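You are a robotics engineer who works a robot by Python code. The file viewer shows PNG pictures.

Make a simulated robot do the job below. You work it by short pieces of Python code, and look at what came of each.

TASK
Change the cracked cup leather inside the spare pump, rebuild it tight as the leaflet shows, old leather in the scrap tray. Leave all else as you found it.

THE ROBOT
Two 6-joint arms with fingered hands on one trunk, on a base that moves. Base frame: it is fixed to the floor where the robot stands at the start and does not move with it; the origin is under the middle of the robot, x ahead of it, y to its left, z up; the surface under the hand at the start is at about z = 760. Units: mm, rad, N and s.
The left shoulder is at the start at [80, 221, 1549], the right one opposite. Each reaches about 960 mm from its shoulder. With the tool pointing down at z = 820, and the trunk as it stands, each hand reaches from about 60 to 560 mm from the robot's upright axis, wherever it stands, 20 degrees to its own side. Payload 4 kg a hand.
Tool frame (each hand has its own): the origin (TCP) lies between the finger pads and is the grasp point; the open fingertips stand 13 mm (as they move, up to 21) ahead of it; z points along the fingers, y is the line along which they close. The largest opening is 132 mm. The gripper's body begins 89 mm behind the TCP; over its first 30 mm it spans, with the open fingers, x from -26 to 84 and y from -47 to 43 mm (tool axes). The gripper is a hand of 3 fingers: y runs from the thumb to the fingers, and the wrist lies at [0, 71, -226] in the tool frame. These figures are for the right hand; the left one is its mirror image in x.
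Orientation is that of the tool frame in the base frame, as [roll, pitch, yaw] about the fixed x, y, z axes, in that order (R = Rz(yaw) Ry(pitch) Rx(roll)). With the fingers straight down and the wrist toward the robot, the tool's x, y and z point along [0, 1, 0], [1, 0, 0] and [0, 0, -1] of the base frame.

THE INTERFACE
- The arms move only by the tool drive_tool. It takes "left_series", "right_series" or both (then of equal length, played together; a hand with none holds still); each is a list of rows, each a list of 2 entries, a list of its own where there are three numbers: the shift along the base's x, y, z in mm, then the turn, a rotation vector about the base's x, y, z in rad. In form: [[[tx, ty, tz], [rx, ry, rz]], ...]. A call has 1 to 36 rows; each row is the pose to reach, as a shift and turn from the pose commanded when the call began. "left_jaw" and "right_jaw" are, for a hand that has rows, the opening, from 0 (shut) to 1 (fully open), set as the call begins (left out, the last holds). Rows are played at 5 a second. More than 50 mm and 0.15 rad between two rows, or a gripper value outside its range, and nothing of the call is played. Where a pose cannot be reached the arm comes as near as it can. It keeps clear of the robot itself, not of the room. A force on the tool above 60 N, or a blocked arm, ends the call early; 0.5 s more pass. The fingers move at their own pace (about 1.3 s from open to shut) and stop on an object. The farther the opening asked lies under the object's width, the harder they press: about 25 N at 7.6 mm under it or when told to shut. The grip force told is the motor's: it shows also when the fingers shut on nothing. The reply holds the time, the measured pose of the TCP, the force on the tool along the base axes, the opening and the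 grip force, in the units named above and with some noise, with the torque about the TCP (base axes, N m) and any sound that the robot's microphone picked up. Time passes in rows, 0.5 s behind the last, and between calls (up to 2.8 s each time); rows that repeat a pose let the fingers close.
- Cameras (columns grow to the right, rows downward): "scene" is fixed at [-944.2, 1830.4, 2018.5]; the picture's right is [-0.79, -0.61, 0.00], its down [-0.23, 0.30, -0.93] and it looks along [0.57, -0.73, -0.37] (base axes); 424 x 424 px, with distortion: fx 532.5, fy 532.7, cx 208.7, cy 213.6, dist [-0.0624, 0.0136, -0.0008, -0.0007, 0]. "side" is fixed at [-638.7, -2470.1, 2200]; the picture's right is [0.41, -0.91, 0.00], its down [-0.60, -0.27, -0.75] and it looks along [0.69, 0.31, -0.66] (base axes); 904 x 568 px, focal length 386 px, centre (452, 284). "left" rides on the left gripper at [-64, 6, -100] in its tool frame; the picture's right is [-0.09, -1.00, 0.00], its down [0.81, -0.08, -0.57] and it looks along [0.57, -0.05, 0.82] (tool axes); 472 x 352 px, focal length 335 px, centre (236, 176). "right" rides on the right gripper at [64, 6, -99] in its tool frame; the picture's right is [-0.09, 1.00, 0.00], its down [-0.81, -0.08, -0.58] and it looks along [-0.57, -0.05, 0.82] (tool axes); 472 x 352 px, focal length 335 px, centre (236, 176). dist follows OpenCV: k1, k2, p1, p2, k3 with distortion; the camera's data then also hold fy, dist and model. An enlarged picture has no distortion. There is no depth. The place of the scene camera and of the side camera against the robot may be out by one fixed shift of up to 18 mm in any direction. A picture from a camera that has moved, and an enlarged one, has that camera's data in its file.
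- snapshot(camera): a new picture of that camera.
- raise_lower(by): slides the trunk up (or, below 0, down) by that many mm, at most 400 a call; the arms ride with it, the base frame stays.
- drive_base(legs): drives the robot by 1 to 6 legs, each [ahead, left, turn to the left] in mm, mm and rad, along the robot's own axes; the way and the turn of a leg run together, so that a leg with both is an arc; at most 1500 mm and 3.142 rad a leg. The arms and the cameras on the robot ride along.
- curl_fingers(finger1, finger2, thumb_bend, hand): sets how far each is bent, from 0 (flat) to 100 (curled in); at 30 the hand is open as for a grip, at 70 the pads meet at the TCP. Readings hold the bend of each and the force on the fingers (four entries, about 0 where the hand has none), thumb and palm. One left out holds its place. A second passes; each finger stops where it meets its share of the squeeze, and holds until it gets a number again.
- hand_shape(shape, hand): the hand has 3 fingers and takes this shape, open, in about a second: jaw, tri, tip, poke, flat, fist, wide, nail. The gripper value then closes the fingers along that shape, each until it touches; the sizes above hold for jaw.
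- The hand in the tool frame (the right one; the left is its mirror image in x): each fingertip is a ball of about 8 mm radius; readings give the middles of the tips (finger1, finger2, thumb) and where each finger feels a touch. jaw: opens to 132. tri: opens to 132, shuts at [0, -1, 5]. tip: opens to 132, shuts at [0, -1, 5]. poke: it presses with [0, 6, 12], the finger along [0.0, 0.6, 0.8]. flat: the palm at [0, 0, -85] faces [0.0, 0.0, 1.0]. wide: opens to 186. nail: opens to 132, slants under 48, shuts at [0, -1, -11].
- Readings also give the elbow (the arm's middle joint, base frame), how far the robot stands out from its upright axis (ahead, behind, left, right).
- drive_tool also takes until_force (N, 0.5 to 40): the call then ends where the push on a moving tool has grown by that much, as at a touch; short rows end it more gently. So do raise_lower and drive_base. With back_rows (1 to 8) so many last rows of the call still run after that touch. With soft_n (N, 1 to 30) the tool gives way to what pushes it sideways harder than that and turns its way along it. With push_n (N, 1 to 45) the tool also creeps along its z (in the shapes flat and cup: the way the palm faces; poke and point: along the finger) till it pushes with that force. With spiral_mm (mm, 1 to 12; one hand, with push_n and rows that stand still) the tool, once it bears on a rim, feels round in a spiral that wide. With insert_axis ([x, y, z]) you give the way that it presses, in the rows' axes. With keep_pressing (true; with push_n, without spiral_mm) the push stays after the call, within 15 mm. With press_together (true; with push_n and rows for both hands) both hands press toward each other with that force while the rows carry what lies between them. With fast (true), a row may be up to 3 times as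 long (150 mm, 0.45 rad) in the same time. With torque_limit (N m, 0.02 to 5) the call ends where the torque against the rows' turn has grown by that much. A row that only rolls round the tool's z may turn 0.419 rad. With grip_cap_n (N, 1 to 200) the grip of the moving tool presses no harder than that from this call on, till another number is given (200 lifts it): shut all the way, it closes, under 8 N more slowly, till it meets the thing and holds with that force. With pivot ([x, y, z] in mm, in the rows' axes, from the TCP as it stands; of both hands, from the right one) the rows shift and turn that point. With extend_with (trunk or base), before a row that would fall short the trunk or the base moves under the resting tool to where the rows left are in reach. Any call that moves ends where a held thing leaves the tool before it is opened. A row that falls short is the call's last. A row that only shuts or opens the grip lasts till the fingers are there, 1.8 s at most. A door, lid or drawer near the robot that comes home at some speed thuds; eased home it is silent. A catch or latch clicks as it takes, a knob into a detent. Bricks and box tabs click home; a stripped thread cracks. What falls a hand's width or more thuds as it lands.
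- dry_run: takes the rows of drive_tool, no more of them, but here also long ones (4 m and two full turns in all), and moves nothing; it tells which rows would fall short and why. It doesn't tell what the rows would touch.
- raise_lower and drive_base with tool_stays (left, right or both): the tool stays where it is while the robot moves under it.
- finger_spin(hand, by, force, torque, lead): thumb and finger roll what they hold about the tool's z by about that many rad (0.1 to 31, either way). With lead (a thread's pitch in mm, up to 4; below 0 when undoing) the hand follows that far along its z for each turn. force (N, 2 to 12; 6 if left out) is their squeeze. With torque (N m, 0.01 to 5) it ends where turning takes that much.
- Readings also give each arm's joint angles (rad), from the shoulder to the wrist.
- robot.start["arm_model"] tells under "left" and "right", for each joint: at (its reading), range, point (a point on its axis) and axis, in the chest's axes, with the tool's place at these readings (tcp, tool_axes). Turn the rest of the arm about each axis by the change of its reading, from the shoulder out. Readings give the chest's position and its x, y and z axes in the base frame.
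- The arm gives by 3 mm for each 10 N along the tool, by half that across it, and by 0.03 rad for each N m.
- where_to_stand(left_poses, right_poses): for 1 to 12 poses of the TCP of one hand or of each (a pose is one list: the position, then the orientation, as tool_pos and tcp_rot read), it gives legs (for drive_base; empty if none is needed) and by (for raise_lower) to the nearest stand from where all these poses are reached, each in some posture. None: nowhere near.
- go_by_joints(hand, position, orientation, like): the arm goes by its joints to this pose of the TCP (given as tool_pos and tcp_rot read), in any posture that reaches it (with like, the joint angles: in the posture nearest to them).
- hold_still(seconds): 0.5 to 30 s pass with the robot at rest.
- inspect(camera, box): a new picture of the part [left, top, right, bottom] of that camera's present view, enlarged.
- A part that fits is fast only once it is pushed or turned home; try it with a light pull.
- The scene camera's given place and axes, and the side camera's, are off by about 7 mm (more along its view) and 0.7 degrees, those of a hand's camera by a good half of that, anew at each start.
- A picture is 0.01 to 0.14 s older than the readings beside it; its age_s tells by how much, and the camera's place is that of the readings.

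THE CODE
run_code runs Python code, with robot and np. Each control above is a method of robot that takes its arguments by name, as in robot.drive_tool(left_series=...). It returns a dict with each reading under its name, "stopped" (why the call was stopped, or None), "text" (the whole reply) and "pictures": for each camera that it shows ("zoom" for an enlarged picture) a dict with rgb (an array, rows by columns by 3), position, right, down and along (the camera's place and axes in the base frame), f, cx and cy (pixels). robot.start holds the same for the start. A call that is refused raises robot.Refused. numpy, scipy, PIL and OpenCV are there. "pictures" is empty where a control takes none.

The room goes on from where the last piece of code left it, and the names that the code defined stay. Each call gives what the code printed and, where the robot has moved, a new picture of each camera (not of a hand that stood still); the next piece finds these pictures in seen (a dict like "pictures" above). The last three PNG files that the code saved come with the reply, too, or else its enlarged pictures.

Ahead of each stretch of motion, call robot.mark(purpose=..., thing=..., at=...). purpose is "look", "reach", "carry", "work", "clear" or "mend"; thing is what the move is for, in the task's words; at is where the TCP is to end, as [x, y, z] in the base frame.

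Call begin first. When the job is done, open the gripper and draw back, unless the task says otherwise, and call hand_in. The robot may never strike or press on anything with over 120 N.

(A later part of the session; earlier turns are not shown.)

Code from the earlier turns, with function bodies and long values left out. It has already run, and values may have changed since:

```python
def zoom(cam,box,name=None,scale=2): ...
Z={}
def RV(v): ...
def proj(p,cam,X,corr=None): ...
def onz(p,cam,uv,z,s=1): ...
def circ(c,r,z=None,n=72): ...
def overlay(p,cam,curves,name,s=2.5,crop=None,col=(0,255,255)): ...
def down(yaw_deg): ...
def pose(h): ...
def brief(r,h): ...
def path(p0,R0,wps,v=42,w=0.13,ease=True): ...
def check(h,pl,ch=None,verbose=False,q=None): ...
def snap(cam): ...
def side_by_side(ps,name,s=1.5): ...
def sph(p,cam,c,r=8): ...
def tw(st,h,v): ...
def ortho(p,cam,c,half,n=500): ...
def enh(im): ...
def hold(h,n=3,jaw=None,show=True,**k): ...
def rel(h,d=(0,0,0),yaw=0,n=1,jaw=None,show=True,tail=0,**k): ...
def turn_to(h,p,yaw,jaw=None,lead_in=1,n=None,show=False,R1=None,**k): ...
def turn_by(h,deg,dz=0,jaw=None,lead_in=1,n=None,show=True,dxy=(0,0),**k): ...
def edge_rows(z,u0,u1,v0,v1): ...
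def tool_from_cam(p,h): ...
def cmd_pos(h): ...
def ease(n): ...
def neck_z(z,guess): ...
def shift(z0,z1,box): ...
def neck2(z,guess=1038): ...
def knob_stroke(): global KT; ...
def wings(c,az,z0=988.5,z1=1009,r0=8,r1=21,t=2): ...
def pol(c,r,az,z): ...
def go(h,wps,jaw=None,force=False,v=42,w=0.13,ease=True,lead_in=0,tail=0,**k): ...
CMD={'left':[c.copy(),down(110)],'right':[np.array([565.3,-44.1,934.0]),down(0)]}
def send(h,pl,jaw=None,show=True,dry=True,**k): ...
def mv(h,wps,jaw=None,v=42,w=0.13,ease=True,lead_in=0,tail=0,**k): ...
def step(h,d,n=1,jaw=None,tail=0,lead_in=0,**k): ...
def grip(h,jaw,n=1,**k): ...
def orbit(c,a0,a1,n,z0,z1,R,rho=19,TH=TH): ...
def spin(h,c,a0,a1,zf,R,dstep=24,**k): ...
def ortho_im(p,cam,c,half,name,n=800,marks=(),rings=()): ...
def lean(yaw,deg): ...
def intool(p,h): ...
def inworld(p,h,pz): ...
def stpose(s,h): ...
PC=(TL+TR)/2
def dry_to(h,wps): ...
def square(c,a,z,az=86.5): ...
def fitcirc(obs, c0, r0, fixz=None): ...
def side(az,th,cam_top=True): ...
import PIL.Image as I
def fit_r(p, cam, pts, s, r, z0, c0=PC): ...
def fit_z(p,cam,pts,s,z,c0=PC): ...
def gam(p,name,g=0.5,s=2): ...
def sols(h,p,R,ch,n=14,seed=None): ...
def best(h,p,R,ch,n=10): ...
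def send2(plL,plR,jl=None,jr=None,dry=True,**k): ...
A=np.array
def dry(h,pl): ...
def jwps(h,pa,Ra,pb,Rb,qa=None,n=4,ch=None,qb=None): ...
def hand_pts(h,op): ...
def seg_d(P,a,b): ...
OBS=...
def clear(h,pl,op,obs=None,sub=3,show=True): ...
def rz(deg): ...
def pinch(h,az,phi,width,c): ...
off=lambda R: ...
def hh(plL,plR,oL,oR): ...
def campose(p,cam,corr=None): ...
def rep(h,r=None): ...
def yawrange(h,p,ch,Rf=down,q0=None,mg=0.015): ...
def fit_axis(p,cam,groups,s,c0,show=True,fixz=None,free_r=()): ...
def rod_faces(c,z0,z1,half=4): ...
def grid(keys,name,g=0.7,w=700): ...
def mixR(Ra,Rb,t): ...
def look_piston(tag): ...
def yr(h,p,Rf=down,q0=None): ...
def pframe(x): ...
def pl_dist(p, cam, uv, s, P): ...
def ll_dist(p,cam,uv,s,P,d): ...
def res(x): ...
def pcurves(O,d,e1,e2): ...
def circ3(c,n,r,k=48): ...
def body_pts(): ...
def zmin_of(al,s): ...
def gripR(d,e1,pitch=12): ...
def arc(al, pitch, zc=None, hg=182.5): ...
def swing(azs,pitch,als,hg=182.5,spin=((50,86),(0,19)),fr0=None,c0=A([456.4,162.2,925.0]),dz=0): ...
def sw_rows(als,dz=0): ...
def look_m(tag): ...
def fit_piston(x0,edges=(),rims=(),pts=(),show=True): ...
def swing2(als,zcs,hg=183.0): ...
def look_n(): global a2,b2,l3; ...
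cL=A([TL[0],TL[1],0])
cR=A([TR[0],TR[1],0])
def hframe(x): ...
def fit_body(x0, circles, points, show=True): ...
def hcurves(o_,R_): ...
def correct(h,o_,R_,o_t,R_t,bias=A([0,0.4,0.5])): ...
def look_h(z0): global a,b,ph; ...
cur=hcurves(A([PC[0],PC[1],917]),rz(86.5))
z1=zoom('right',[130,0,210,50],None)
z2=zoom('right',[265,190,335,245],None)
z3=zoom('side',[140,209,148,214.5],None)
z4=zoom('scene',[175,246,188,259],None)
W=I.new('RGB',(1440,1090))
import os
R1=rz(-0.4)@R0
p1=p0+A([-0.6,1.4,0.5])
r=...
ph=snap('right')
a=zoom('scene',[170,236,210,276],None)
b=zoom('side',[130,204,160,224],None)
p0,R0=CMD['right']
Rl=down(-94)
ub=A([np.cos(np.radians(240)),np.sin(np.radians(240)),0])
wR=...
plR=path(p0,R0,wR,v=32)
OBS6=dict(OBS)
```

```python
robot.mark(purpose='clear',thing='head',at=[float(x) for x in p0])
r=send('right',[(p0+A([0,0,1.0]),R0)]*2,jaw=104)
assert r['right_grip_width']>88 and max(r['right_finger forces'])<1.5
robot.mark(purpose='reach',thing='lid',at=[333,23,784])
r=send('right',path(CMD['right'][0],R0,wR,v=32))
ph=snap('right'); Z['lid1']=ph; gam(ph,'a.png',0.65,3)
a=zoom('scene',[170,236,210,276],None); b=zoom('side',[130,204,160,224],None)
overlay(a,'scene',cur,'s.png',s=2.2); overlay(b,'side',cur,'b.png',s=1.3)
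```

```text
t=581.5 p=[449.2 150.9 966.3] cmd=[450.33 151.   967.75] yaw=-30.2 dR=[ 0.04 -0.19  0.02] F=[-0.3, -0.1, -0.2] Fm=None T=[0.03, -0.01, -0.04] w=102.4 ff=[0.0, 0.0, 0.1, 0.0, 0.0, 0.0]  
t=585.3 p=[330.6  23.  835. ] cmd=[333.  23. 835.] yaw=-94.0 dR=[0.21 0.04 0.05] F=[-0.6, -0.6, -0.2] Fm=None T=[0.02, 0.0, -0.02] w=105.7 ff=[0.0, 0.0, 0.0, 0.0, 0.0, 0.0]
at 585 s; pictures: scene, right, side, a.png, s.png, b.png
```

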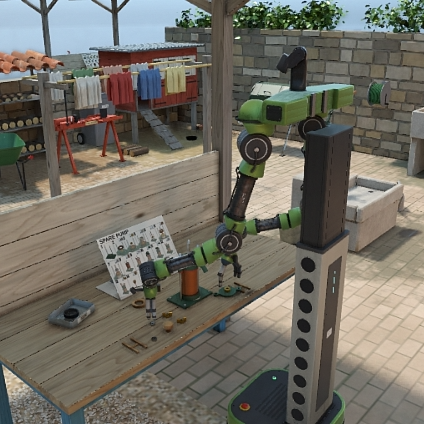

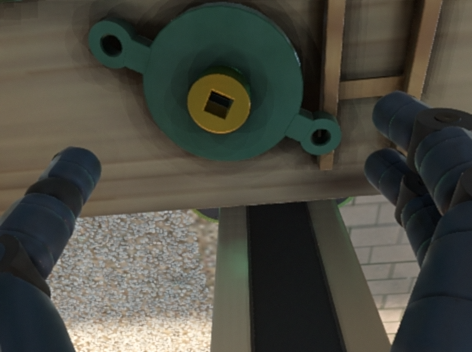

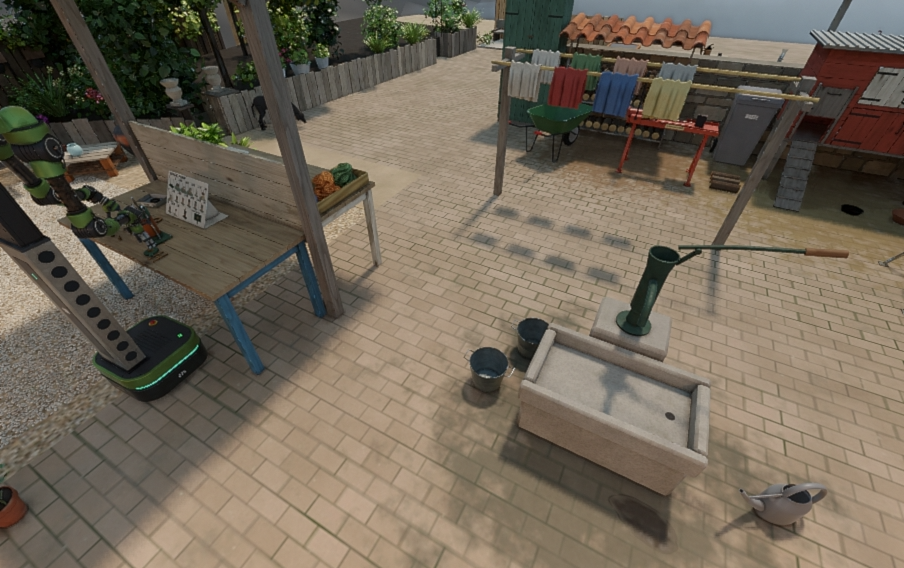

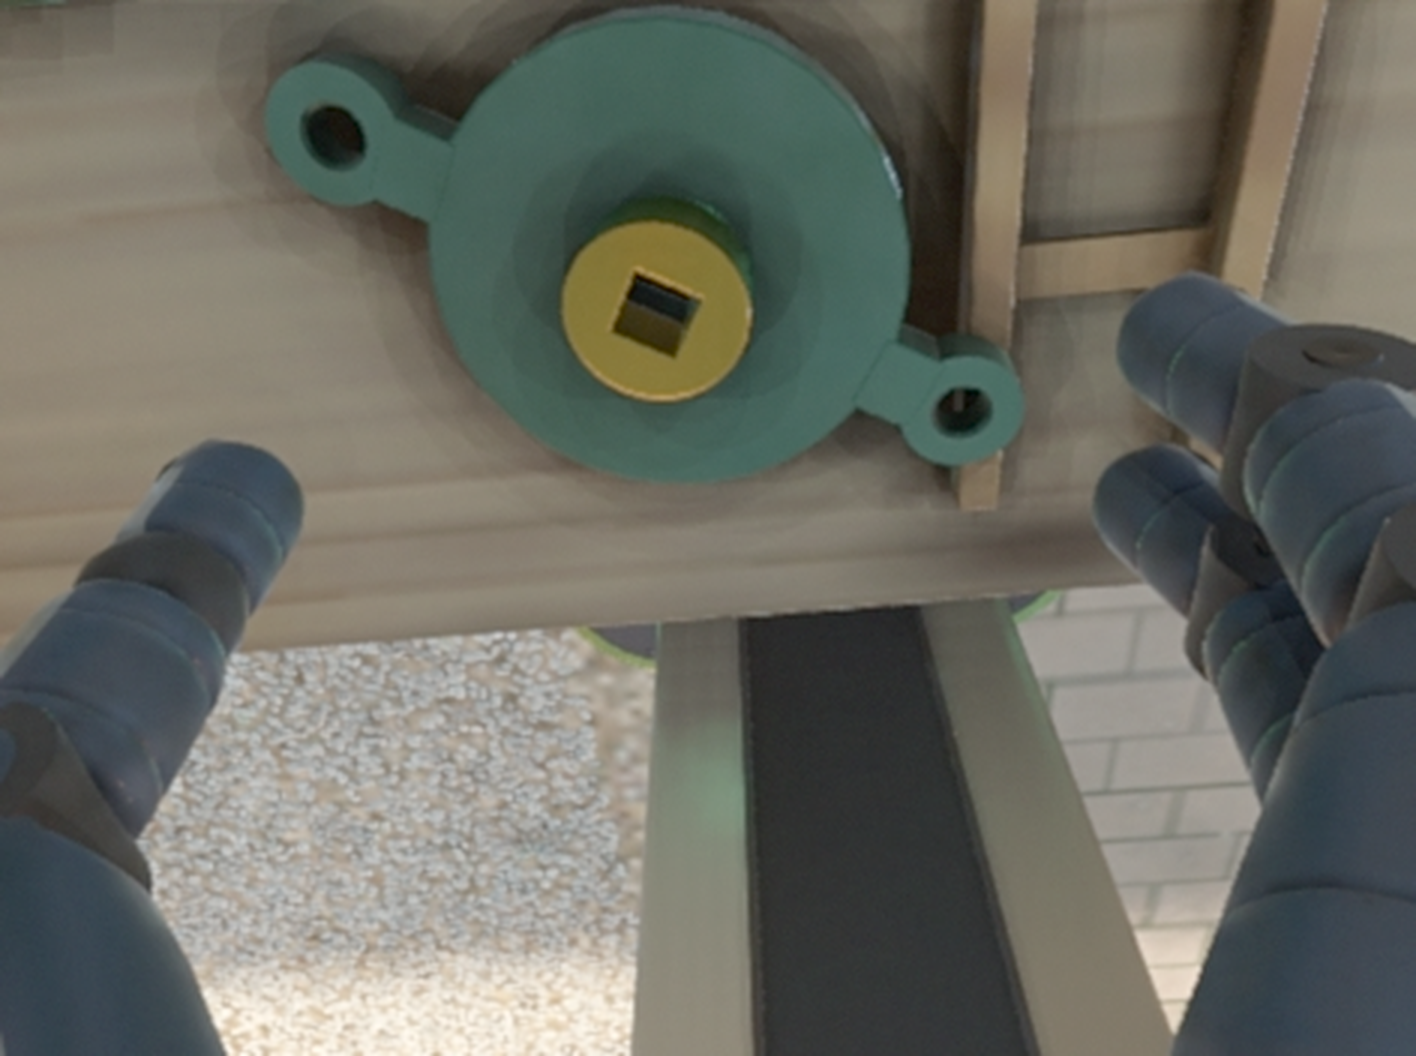

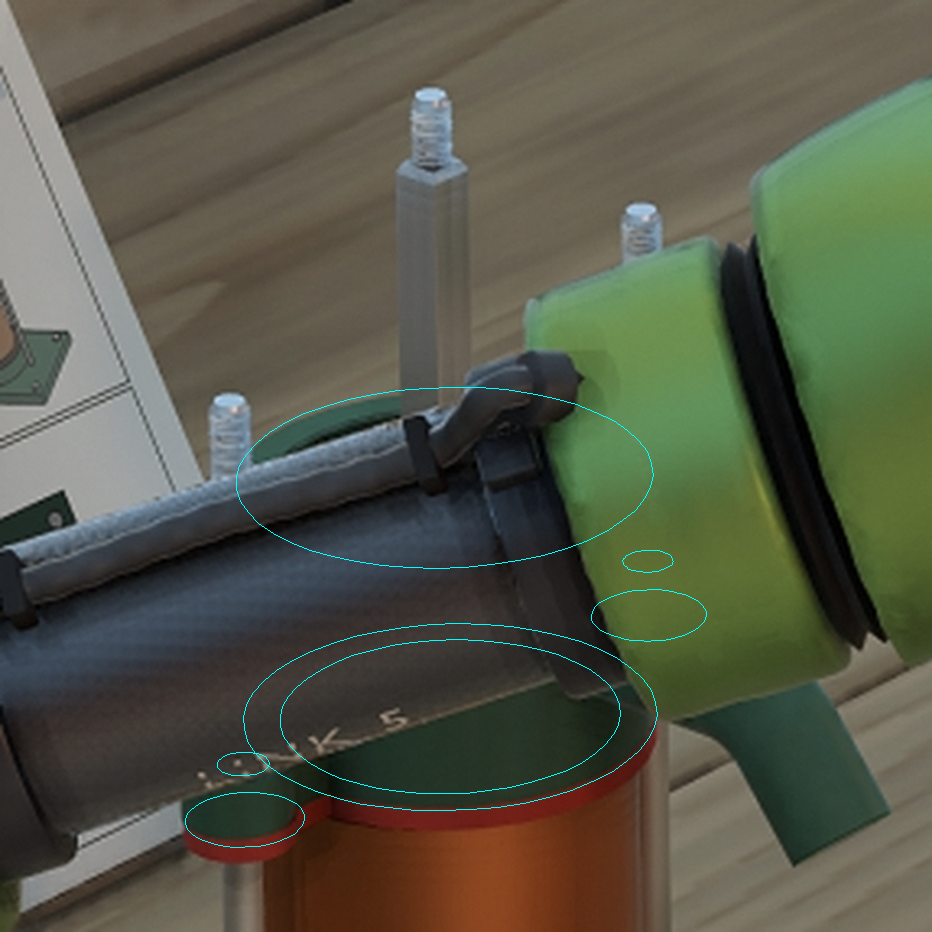

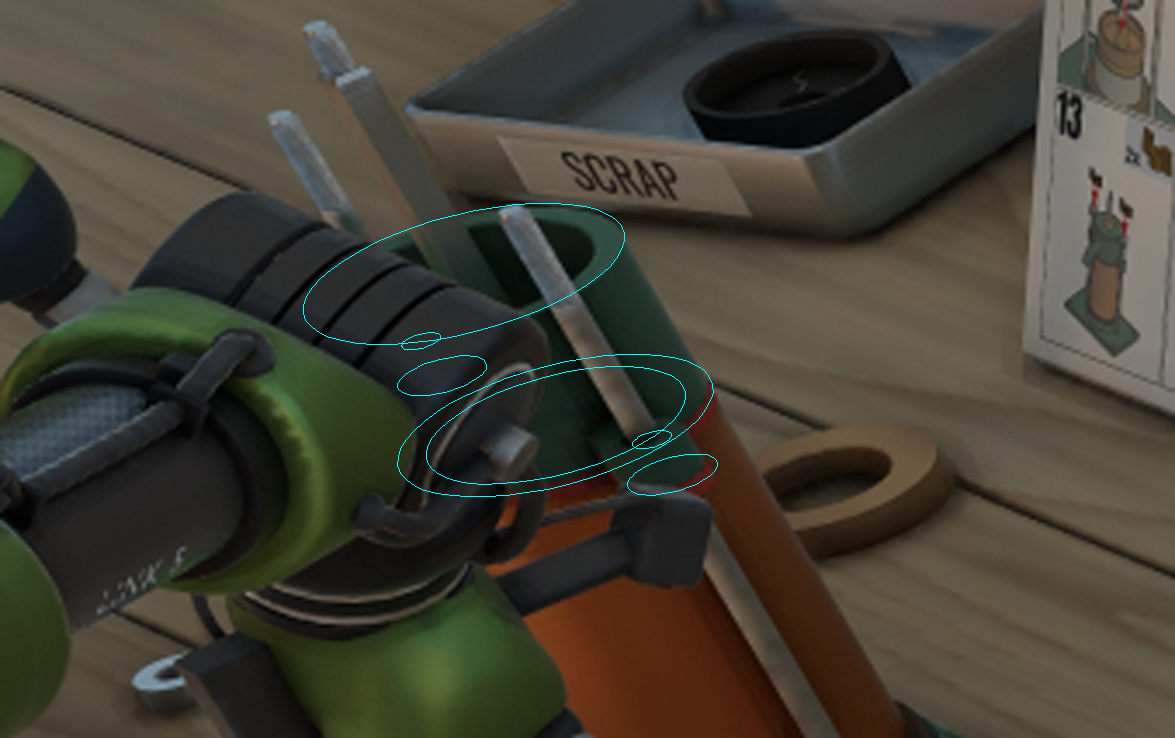

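```python
ps=snap('scene'); u_=proj(ps,'scene',A([[333,24,770]]))[0]
a=zoom('scene',[u_[0]-16,u_[1]-16,u_[0]+16,u_[1]+16],None); gam(a,'s.png',0.75,3); Z['lid1s']=a
ps=snap('side'); u_=proj(ps,'side',A([[333,24,770]]))[0]
b=zoom('side',[u_[0]-10,u_[1]-7,u_[0]+10,u_[1]+7],None); gam(b,'b.png',0.7,1.4); Z['lid1d']=b
```

```text
at 585 s; pictures: s.png, b.png
```

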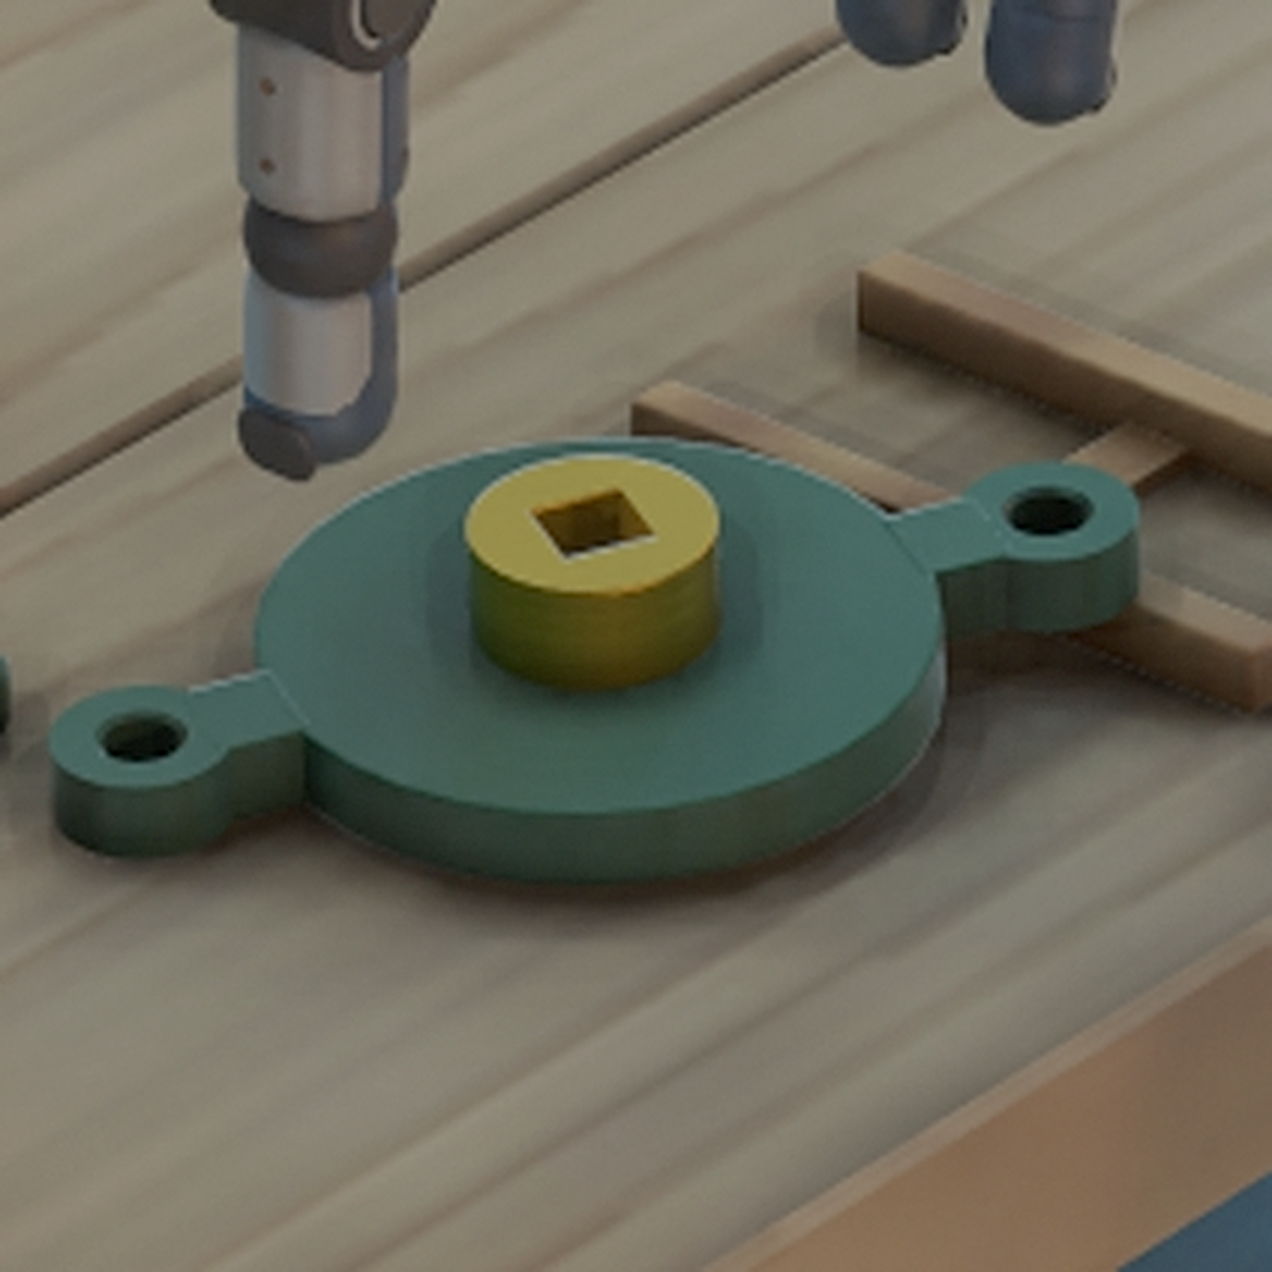

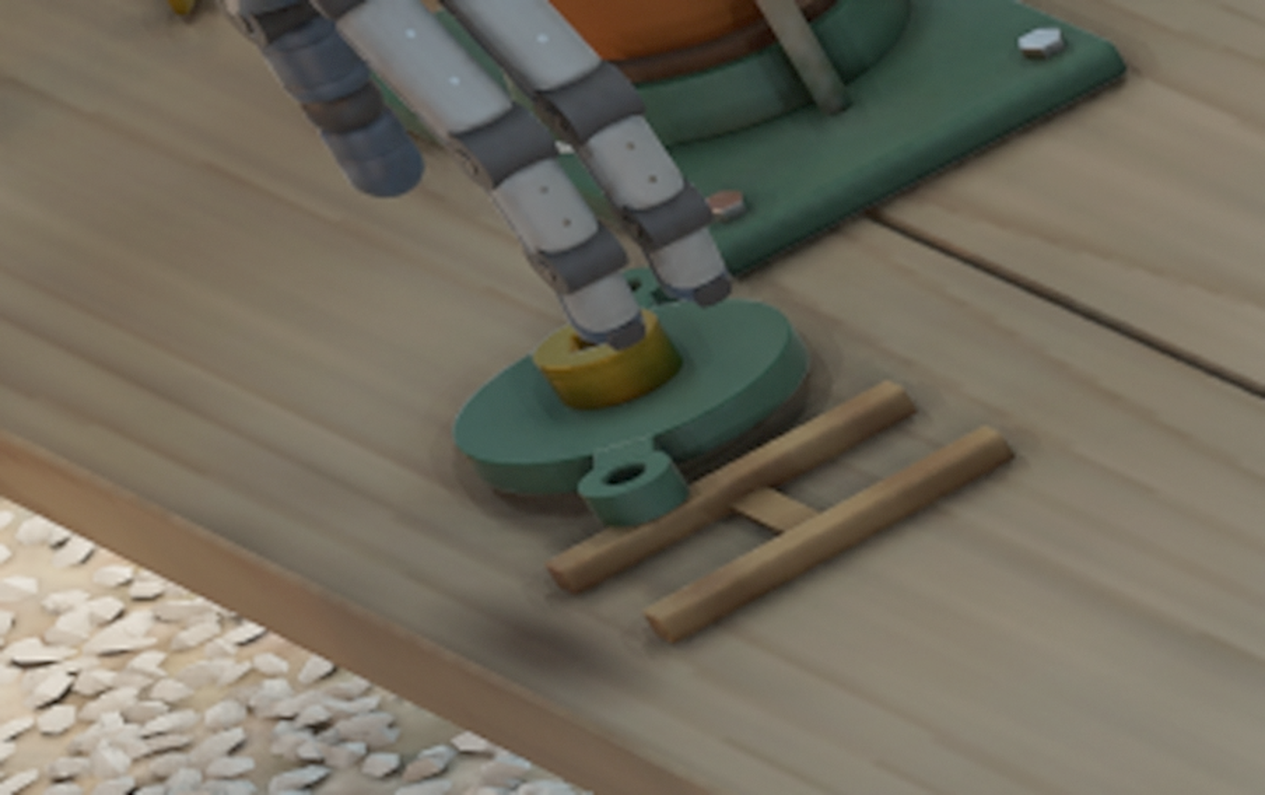

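```python
for hb in (12,13):
  XL=fit_body([333,23,772,0,0,58],
 [(ph,'right',3,[(428,240),(455,135),(520,62),(600,22),(690,18),(800,62),(875,150),(908,250),(895,345),(855,410),(780,462),(685,484),(580,465),(490,395),(445,315)],(0,0,0),40.6,1),
  (ph,'right',3,[(560,308),(585,245),(660,220),(725,248),(752,315),(725,378),(660,402),(590,375)],(0,0,hb),15,1),
  (a,'scene',3,[(254,635),(300,535),(420,462),(600,437),(800,465),(900,530),(940,600),(880,715),(740,790),(570,813),(420,792),(310,738)],(0,0,0),40.6,0.7),
  (a,'scene',3,[(465,525),(520,470),(595,454),(680,475),(720,522),(680,572),(590,594),(500,572)],(0,0,hb),15,0.7),
  (a,'scene',3,[(490,660),(590,690),(690,662)],(0,0,0),15,0.7),
  (b,'side',1.4,[(455,432),(480,462),(560,458),(700,395),(770,340),(770,308),(500,375)],(0,0,0),40.6,0.5)],
 [(ph,'right',3,(332,135),(58,0,0),1.5),(ph,'right',3,(963,411),(-58,0,0),1.5),(a,'scene',3,(142,736),(58,0,0),1),(a,'scene',3,(1047,510),(-58,0,0),1),(b,'side',1.4,(626,474),(-58,0,0),0.7),(ph,'right',3,(657,312),(0,0,hb),1.5),(a,'scene',3,(593,523),(0,0,hb),1)])
oL,RLd=hframe(XL); print(RLd[:,2],np.degrees(np.arccos(RLd[2,2])))
def lcurves(o_,R_,hb=12.5): 
    sq=A([[5.3,5.3,hb],[-5.3,5.3,hb],[-5.3,-5.3,hb],[5.3,-5.3,hb],[5.3,5.3,hb]])@R_.T+o_
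    return [circ3(o_+R_@A(cl,float),R_[:,2],r_) for cl,r_ in [((0,0,0),40.6),((0,0,hb),15),((58,0,0),5),((-58,0,0),5)]]+[sq]
overlay(ph,'right',lcurves(oL,RLd),'a.png',s=2.5); overlay(a,'scene',lcurves(oL,RLd),'s.png',s=2.2); overlay(b,'side',lcurves(oL,RLd),'b.png',s=1)
```

```text
pose [334.87  28.75 773.81  -4.95  -0.13  57.77] rms 0.55
pose [334.89  28.72 773.49  -4.89   0.15  57.76] rms 0.5
[0.   0.09 1.  ] 4.887617454921491
at 585 s; pictures: a.png, s.png, b.png
```

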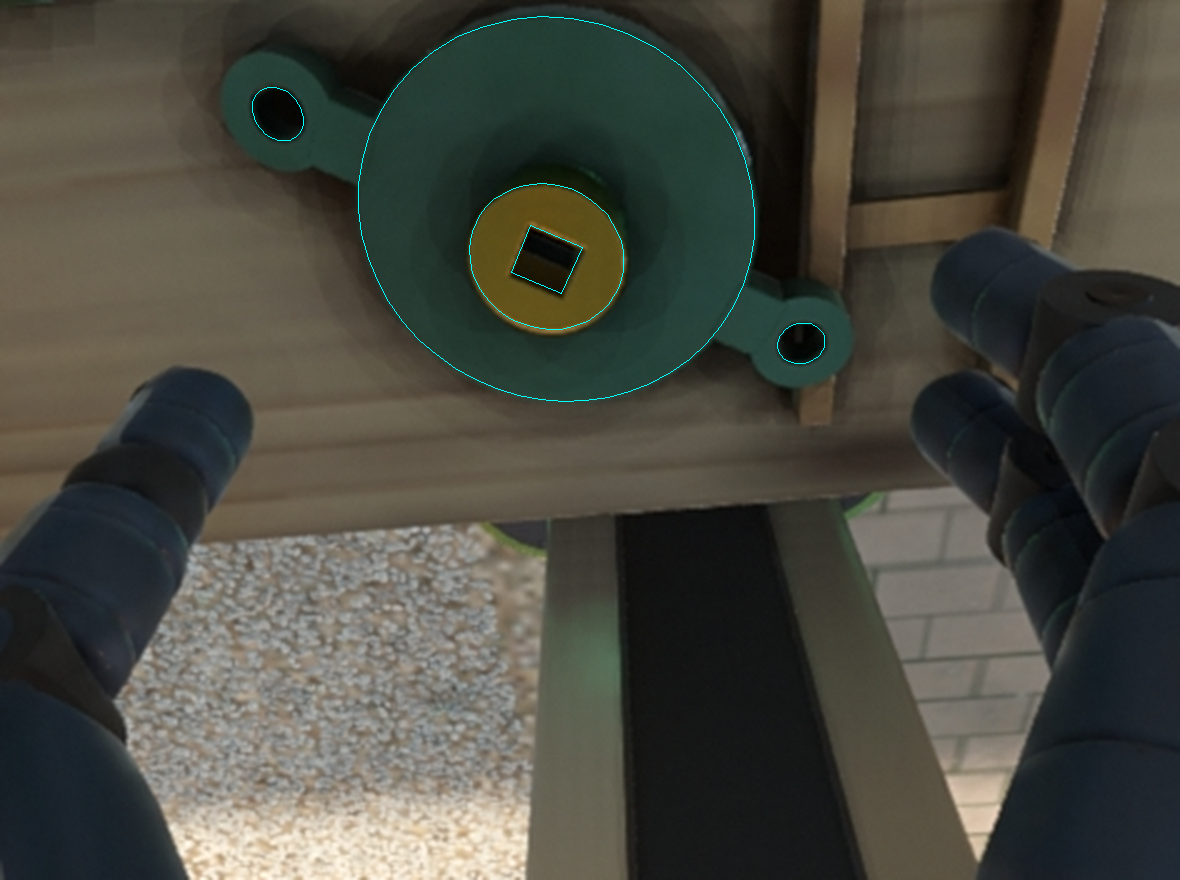

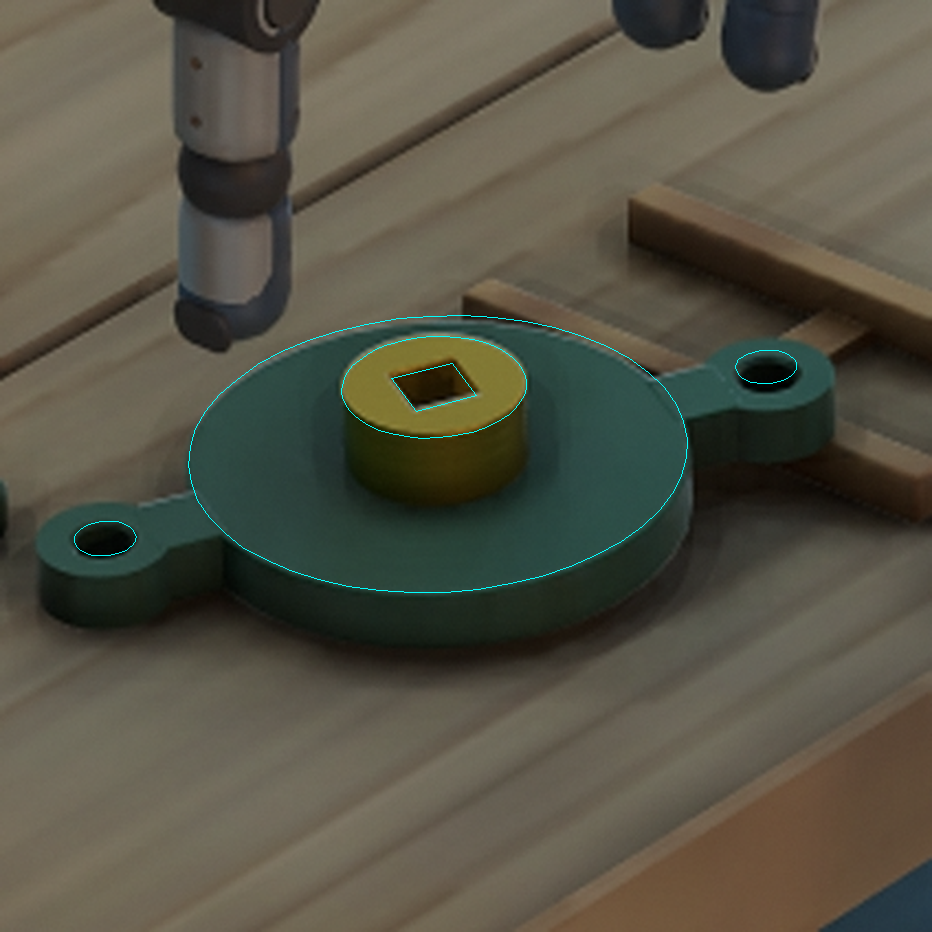

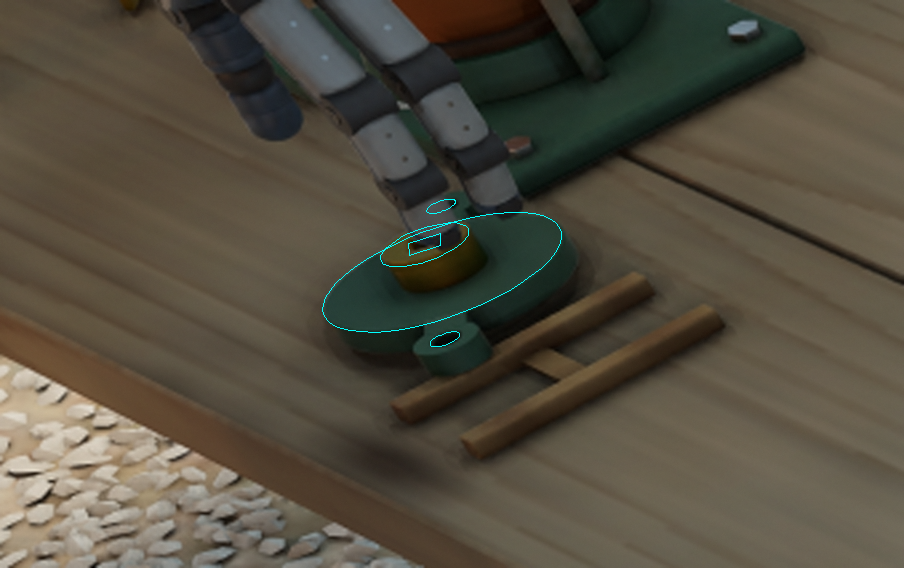

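```python
Dt=RV(A([XL[3],XL[4],0])*np.pi/180); Rl2=Dt@down(-94); nL=RLd[:,2]
pL=oL+nL*12.7-0.8*Rl2[:,1]; print(pL)
robot.mark(purpose='reach',thing='lid',at=[float(x) for x in pL])
pl=path(CMD['right'][0],CMD['right'][1],[(pL+nL*22,Rl2),(pL+nL*2.0+A([0.5,0,0]),Rl2)],v=10)
r=send('right',pl,jaw=46,grip_cap_n=18)
print(r['right_fingertips'])
ph=snap('right'); overlay(ph,'right',lcurves(oL,RLd),'a.png',s=3)
P,Rr=pose('right'); print('lid top centre in tool',Rr.T@(oL-P))
ps=snap('scene'); u_=proj(ps,'scene',A([[333,24,770]]))[0]
a=zoom('scene',[u_[0]-16,u_[1]-16,u_[0]+16,u_[1]+16],None); gam(a,'s.png',0.75,2)
```

```text
[334.98  30.6  786.07]
t=587.3 p=[336.8  31.6 788.9] cmd=[335.48  30.77 788.07] yaw=-94.0 dR=[ 0.11  0.24 -0.02] F=[-0.9, -0.2, 4.6] Fm=None T=[-0.1, 0.02, 0.0] w=45.5 ff=[0.9, 2.5, 0.1, 0.1, 1.0, 0.0]  
[[11.9, 30.9, 5.3], [-12.1, 30.5, 5.5], [-0.2, -31.9, 4.0]]
lid top centre in tool [-1.69  1.71 15.61]
at 587 s; pictures: scene, right, side, a.png, s.png
```

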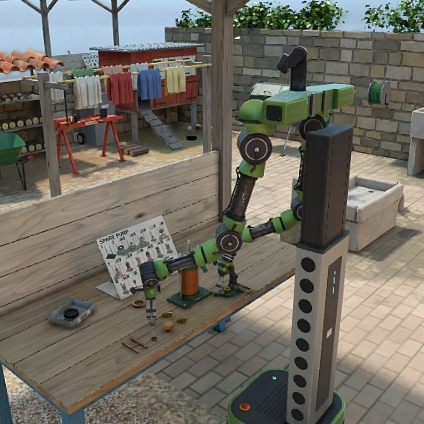

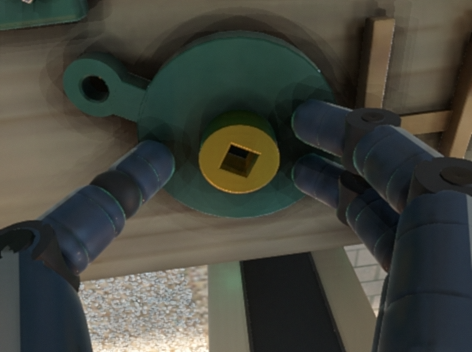

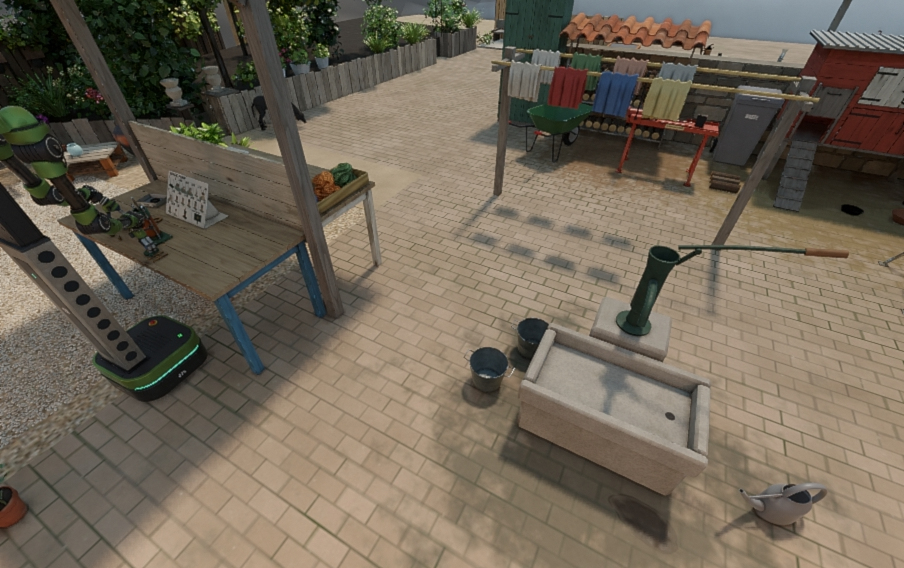

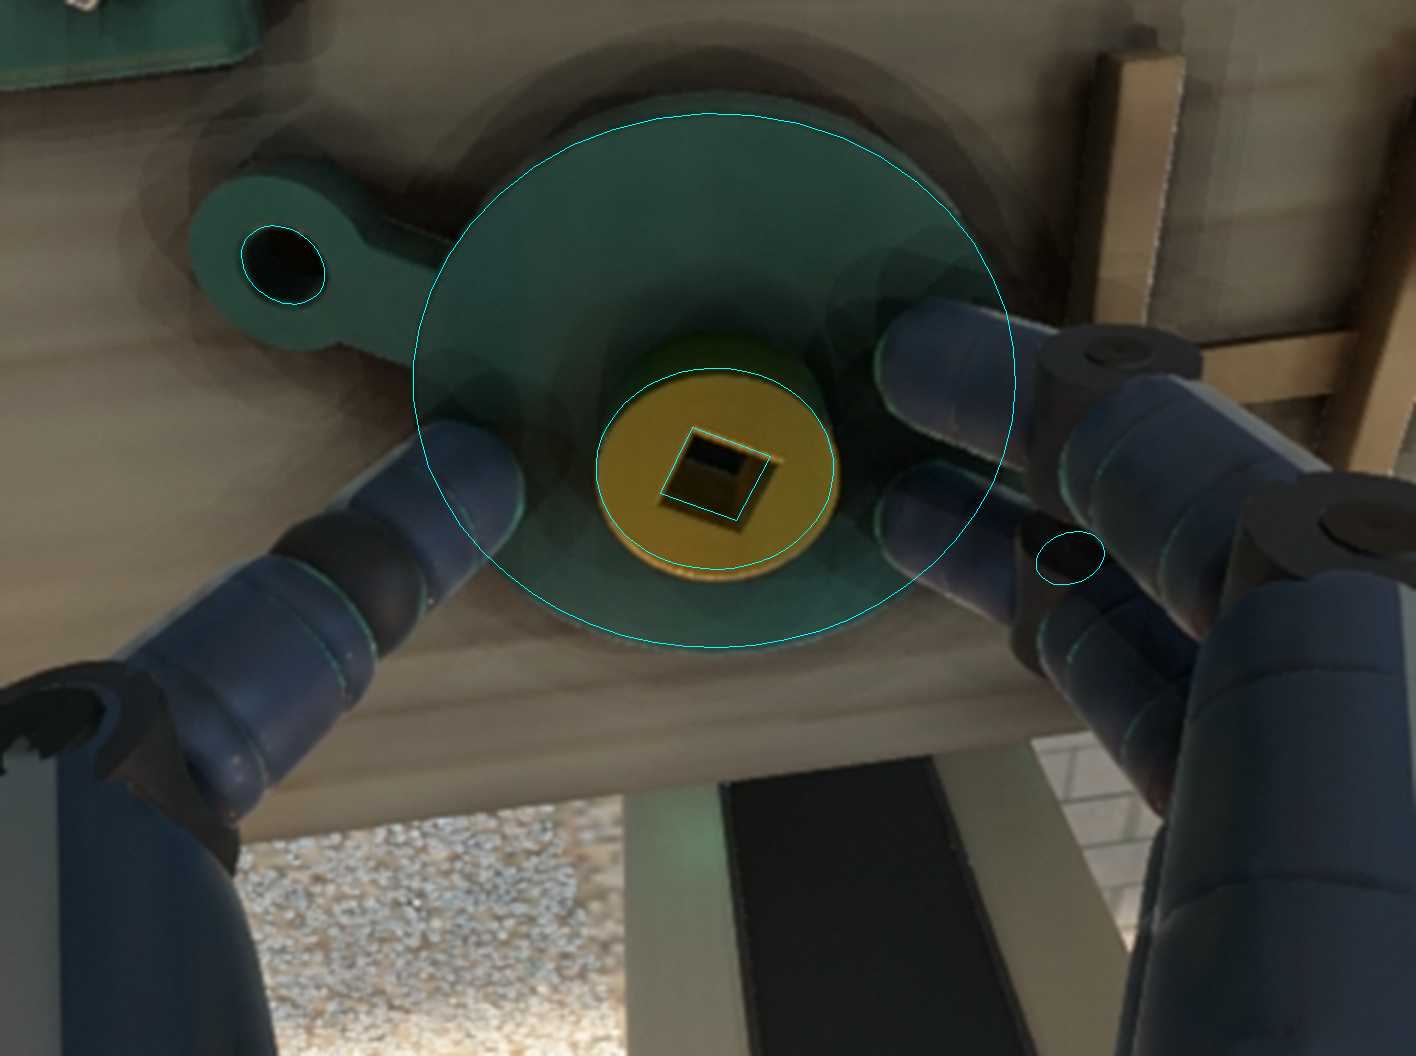

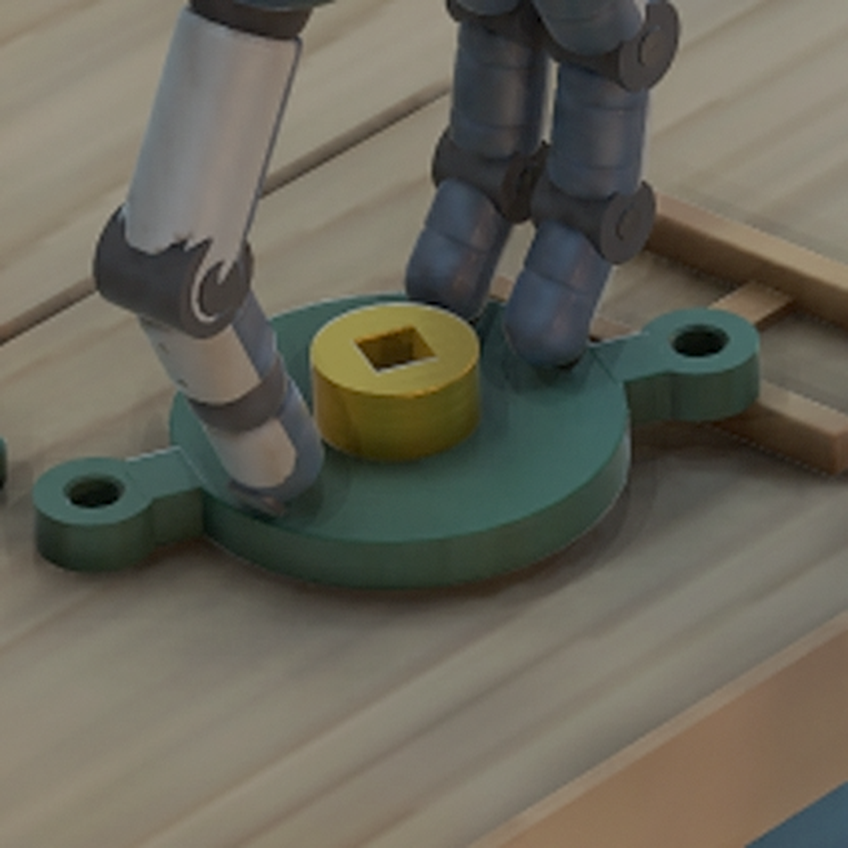

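```python
pg_=CMD['right'][0]+A([-1.2,-0.7,-1.5])
r=send('right',[(pg_,Rl2)]*5,jaw=0,grip_cap_n=22)
if r['right_finger forces'][4]<15: r=send('right',[(pg_,Rl2)]*2)
print(r['right_fingertips'],r['right_touch'])
ph=snap('right'); Z['lid2']=ph; overlay(ph,'right',lcurves(oL,RLd,14),'a.png',s=3)
P,Rr=pose('right'); print('lid top centre in tool',Rr.T@(oL-P))
a=zoom('scene',[u_[0]-16,u_[1]-16,u_[0]+16,u_[1]+16],None); overlay(a,'scene',lcurves(oL,RLd,14),'s.png',s=2.2)
```

```text
t=588.8 p=[335.5  31.3 789.1] cmd=[334.28  30.07 786.57] yaw=-94.0 dR=[0.27 0.12 0.04] F=[-0.3, 1.1, 3.8] Fm=[0.39, 0.42, 6.3] T=[-0.06, 0.0, -0.03] w=23.9 ff=[11.5, 8.2, 0.0, 0.0, 19.6, 0.1]  
[[11.9, 20.2, 5.1], [-11.5, 19.2, 4.9], [0.4, -17.6, 3.4]] [[8.9, 16.3, 7.3], [-8.8, 15.3, 5.0], [-0.6, -13.4, 4.9]]
lid top centre in tool [-0.45  1.35 15.77]
at 589 s; pictures: scene, right, side, a.png, s.png
```

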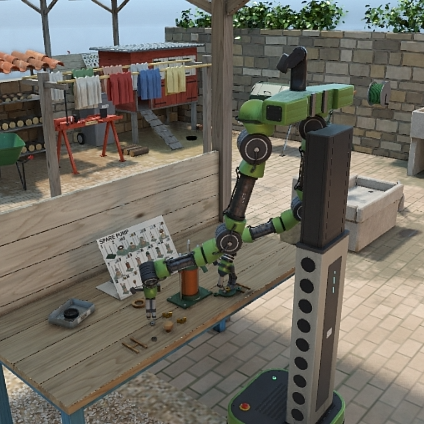

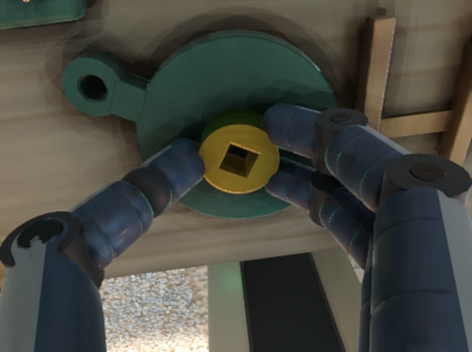

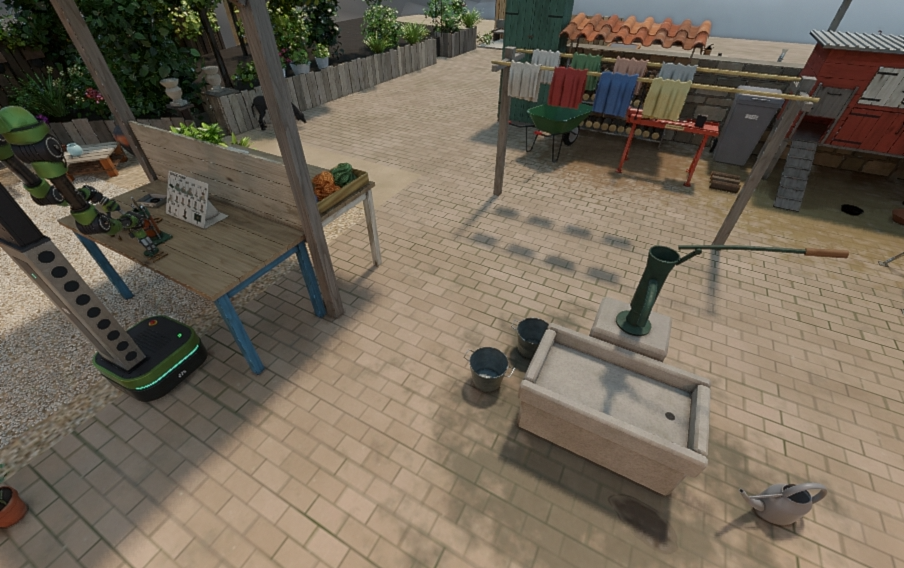

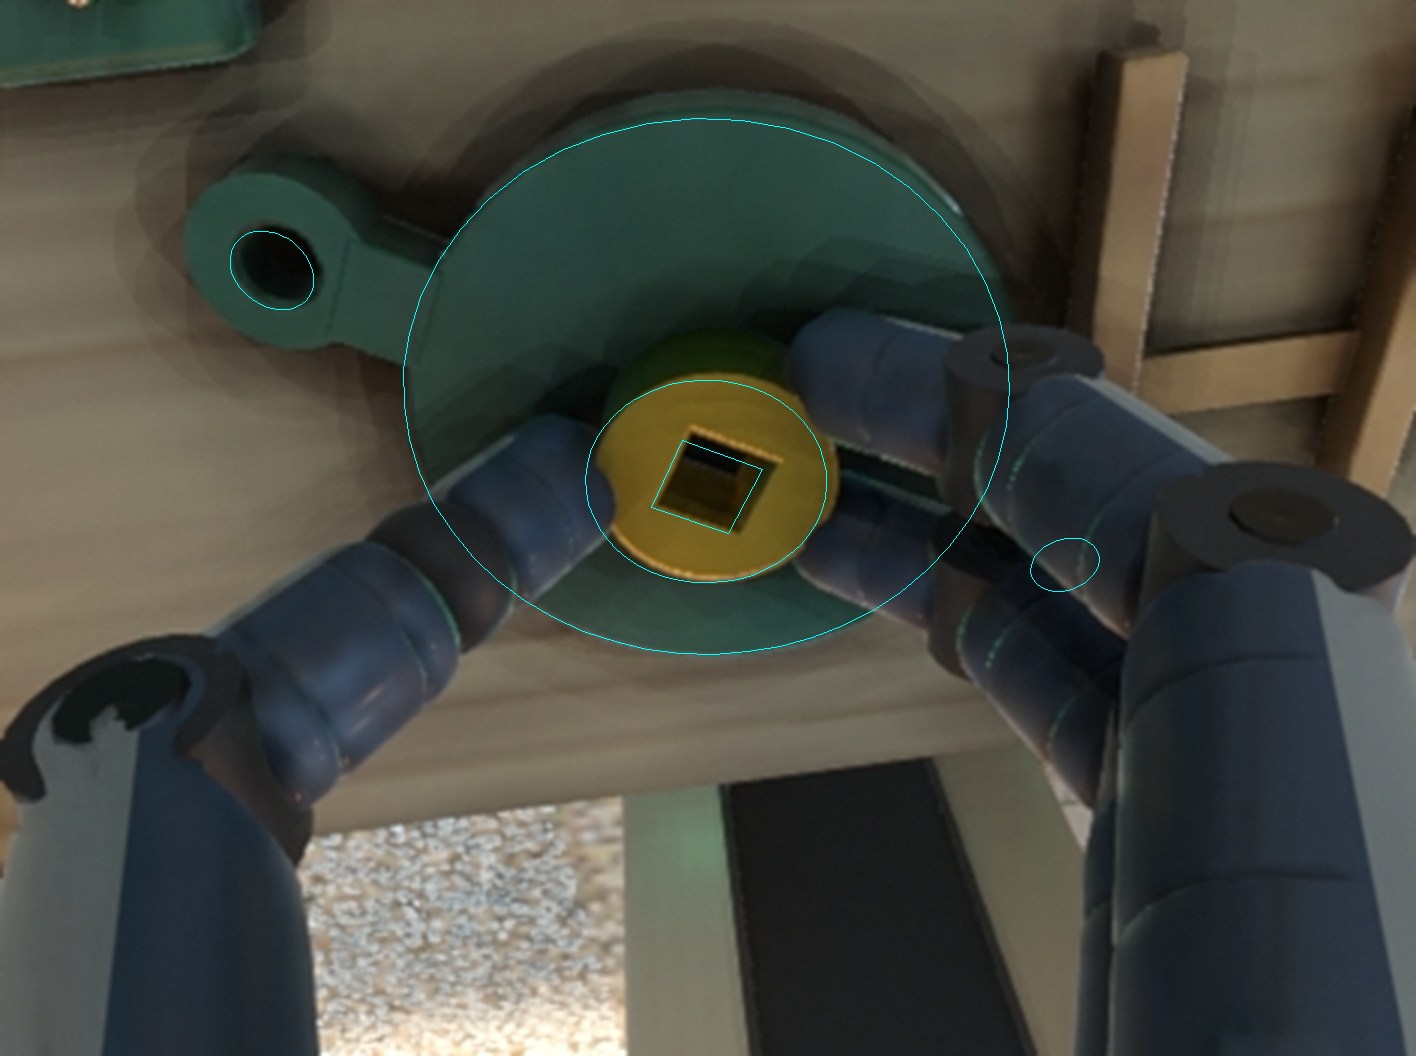

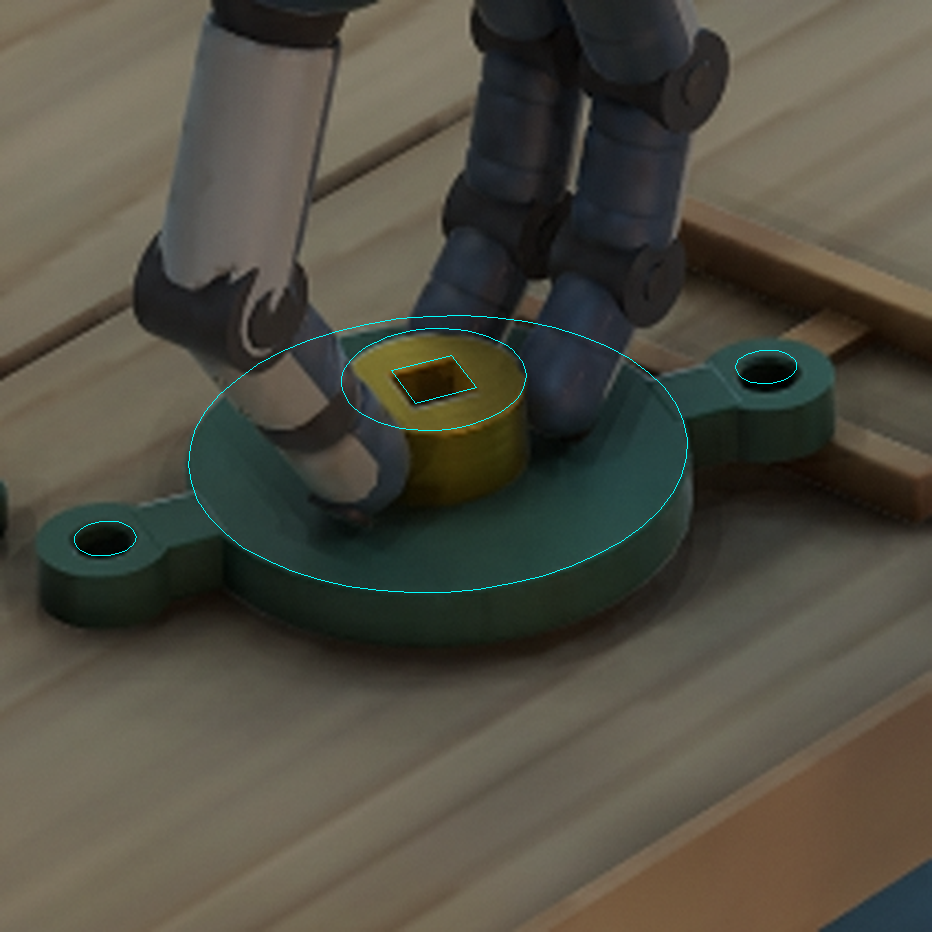

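```python
robot.mark(purpose='carry',thing='lid',at=[455.4,160,1080])
pa=A([334.6,29.0,809])
pl=[(pg_+A([0.3,0.3,3]),Rl2),(pg_+A([0.3,0.3,8]),Rl2),(pg_+A([0.3,0,15]),mixR(Rl2,Rl,0.4)),(pa-A([0,0,2]),mixR(Rl2,Rl,0.85)),(pa,Rl),(pa,Rl)]
r=send('right',pl)
print(r['right_fingertips'],r['right_touch'],r.get('heard'))
ph=snap('right'); Z['lid3']=ph
def flick(p1,p2,name,box=(40,20,380,240),s=3.5):
    g1=p1['rgb'].astype(float).mean(2); g2=p2['rgb'].astype(float).mean(2)
    g1=(g1/g1.mean()*0.3)**0.6*255; g2=(g2/g2.mean()*0.3)**0.6*255
    im=I.fromarray(np.clip(np.dstack([g1,g2,g2]),0,255).astype(np.uint8)).crop(box); im.resize((int(im.width*s),int(im.height*s)),I.LANCZOS).save(name)
flick(Z['lid2'],ph,'a.png'); gam(ph,'b.png',0.65,3)
a=zoom('scene',[u_[0]-16,u_[1]-20,u_[0]+16,u_[1]+12],None); gam(a,'s.png',0.75,2.4)
```

```text
t=590.2 p=[335.   28.9 809. ] cmd=[334.6  29.  809. ] yaw=-94.1 dR=[-0.2   0.13 -0.07] F=[-1.0, 0.4, -4.6] Fm=None T=[0.01, 0.01, -0.01] w=23.9 ff=[10.4, 9.0, 0.0, 0.0, 18.7, 0.1]  
[[11.9, 20.2, 5.1], [-11.5, 19.2, 4.9], [0.4, -17.6, 3.4]] [[8.8, 15.3, 5.2], [-7.9, 13.8, 4.4], [0.4, -12.1, 3.5]] None
at 590 s; pictures: scene, right, side, a.png, b.png, s.png
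```

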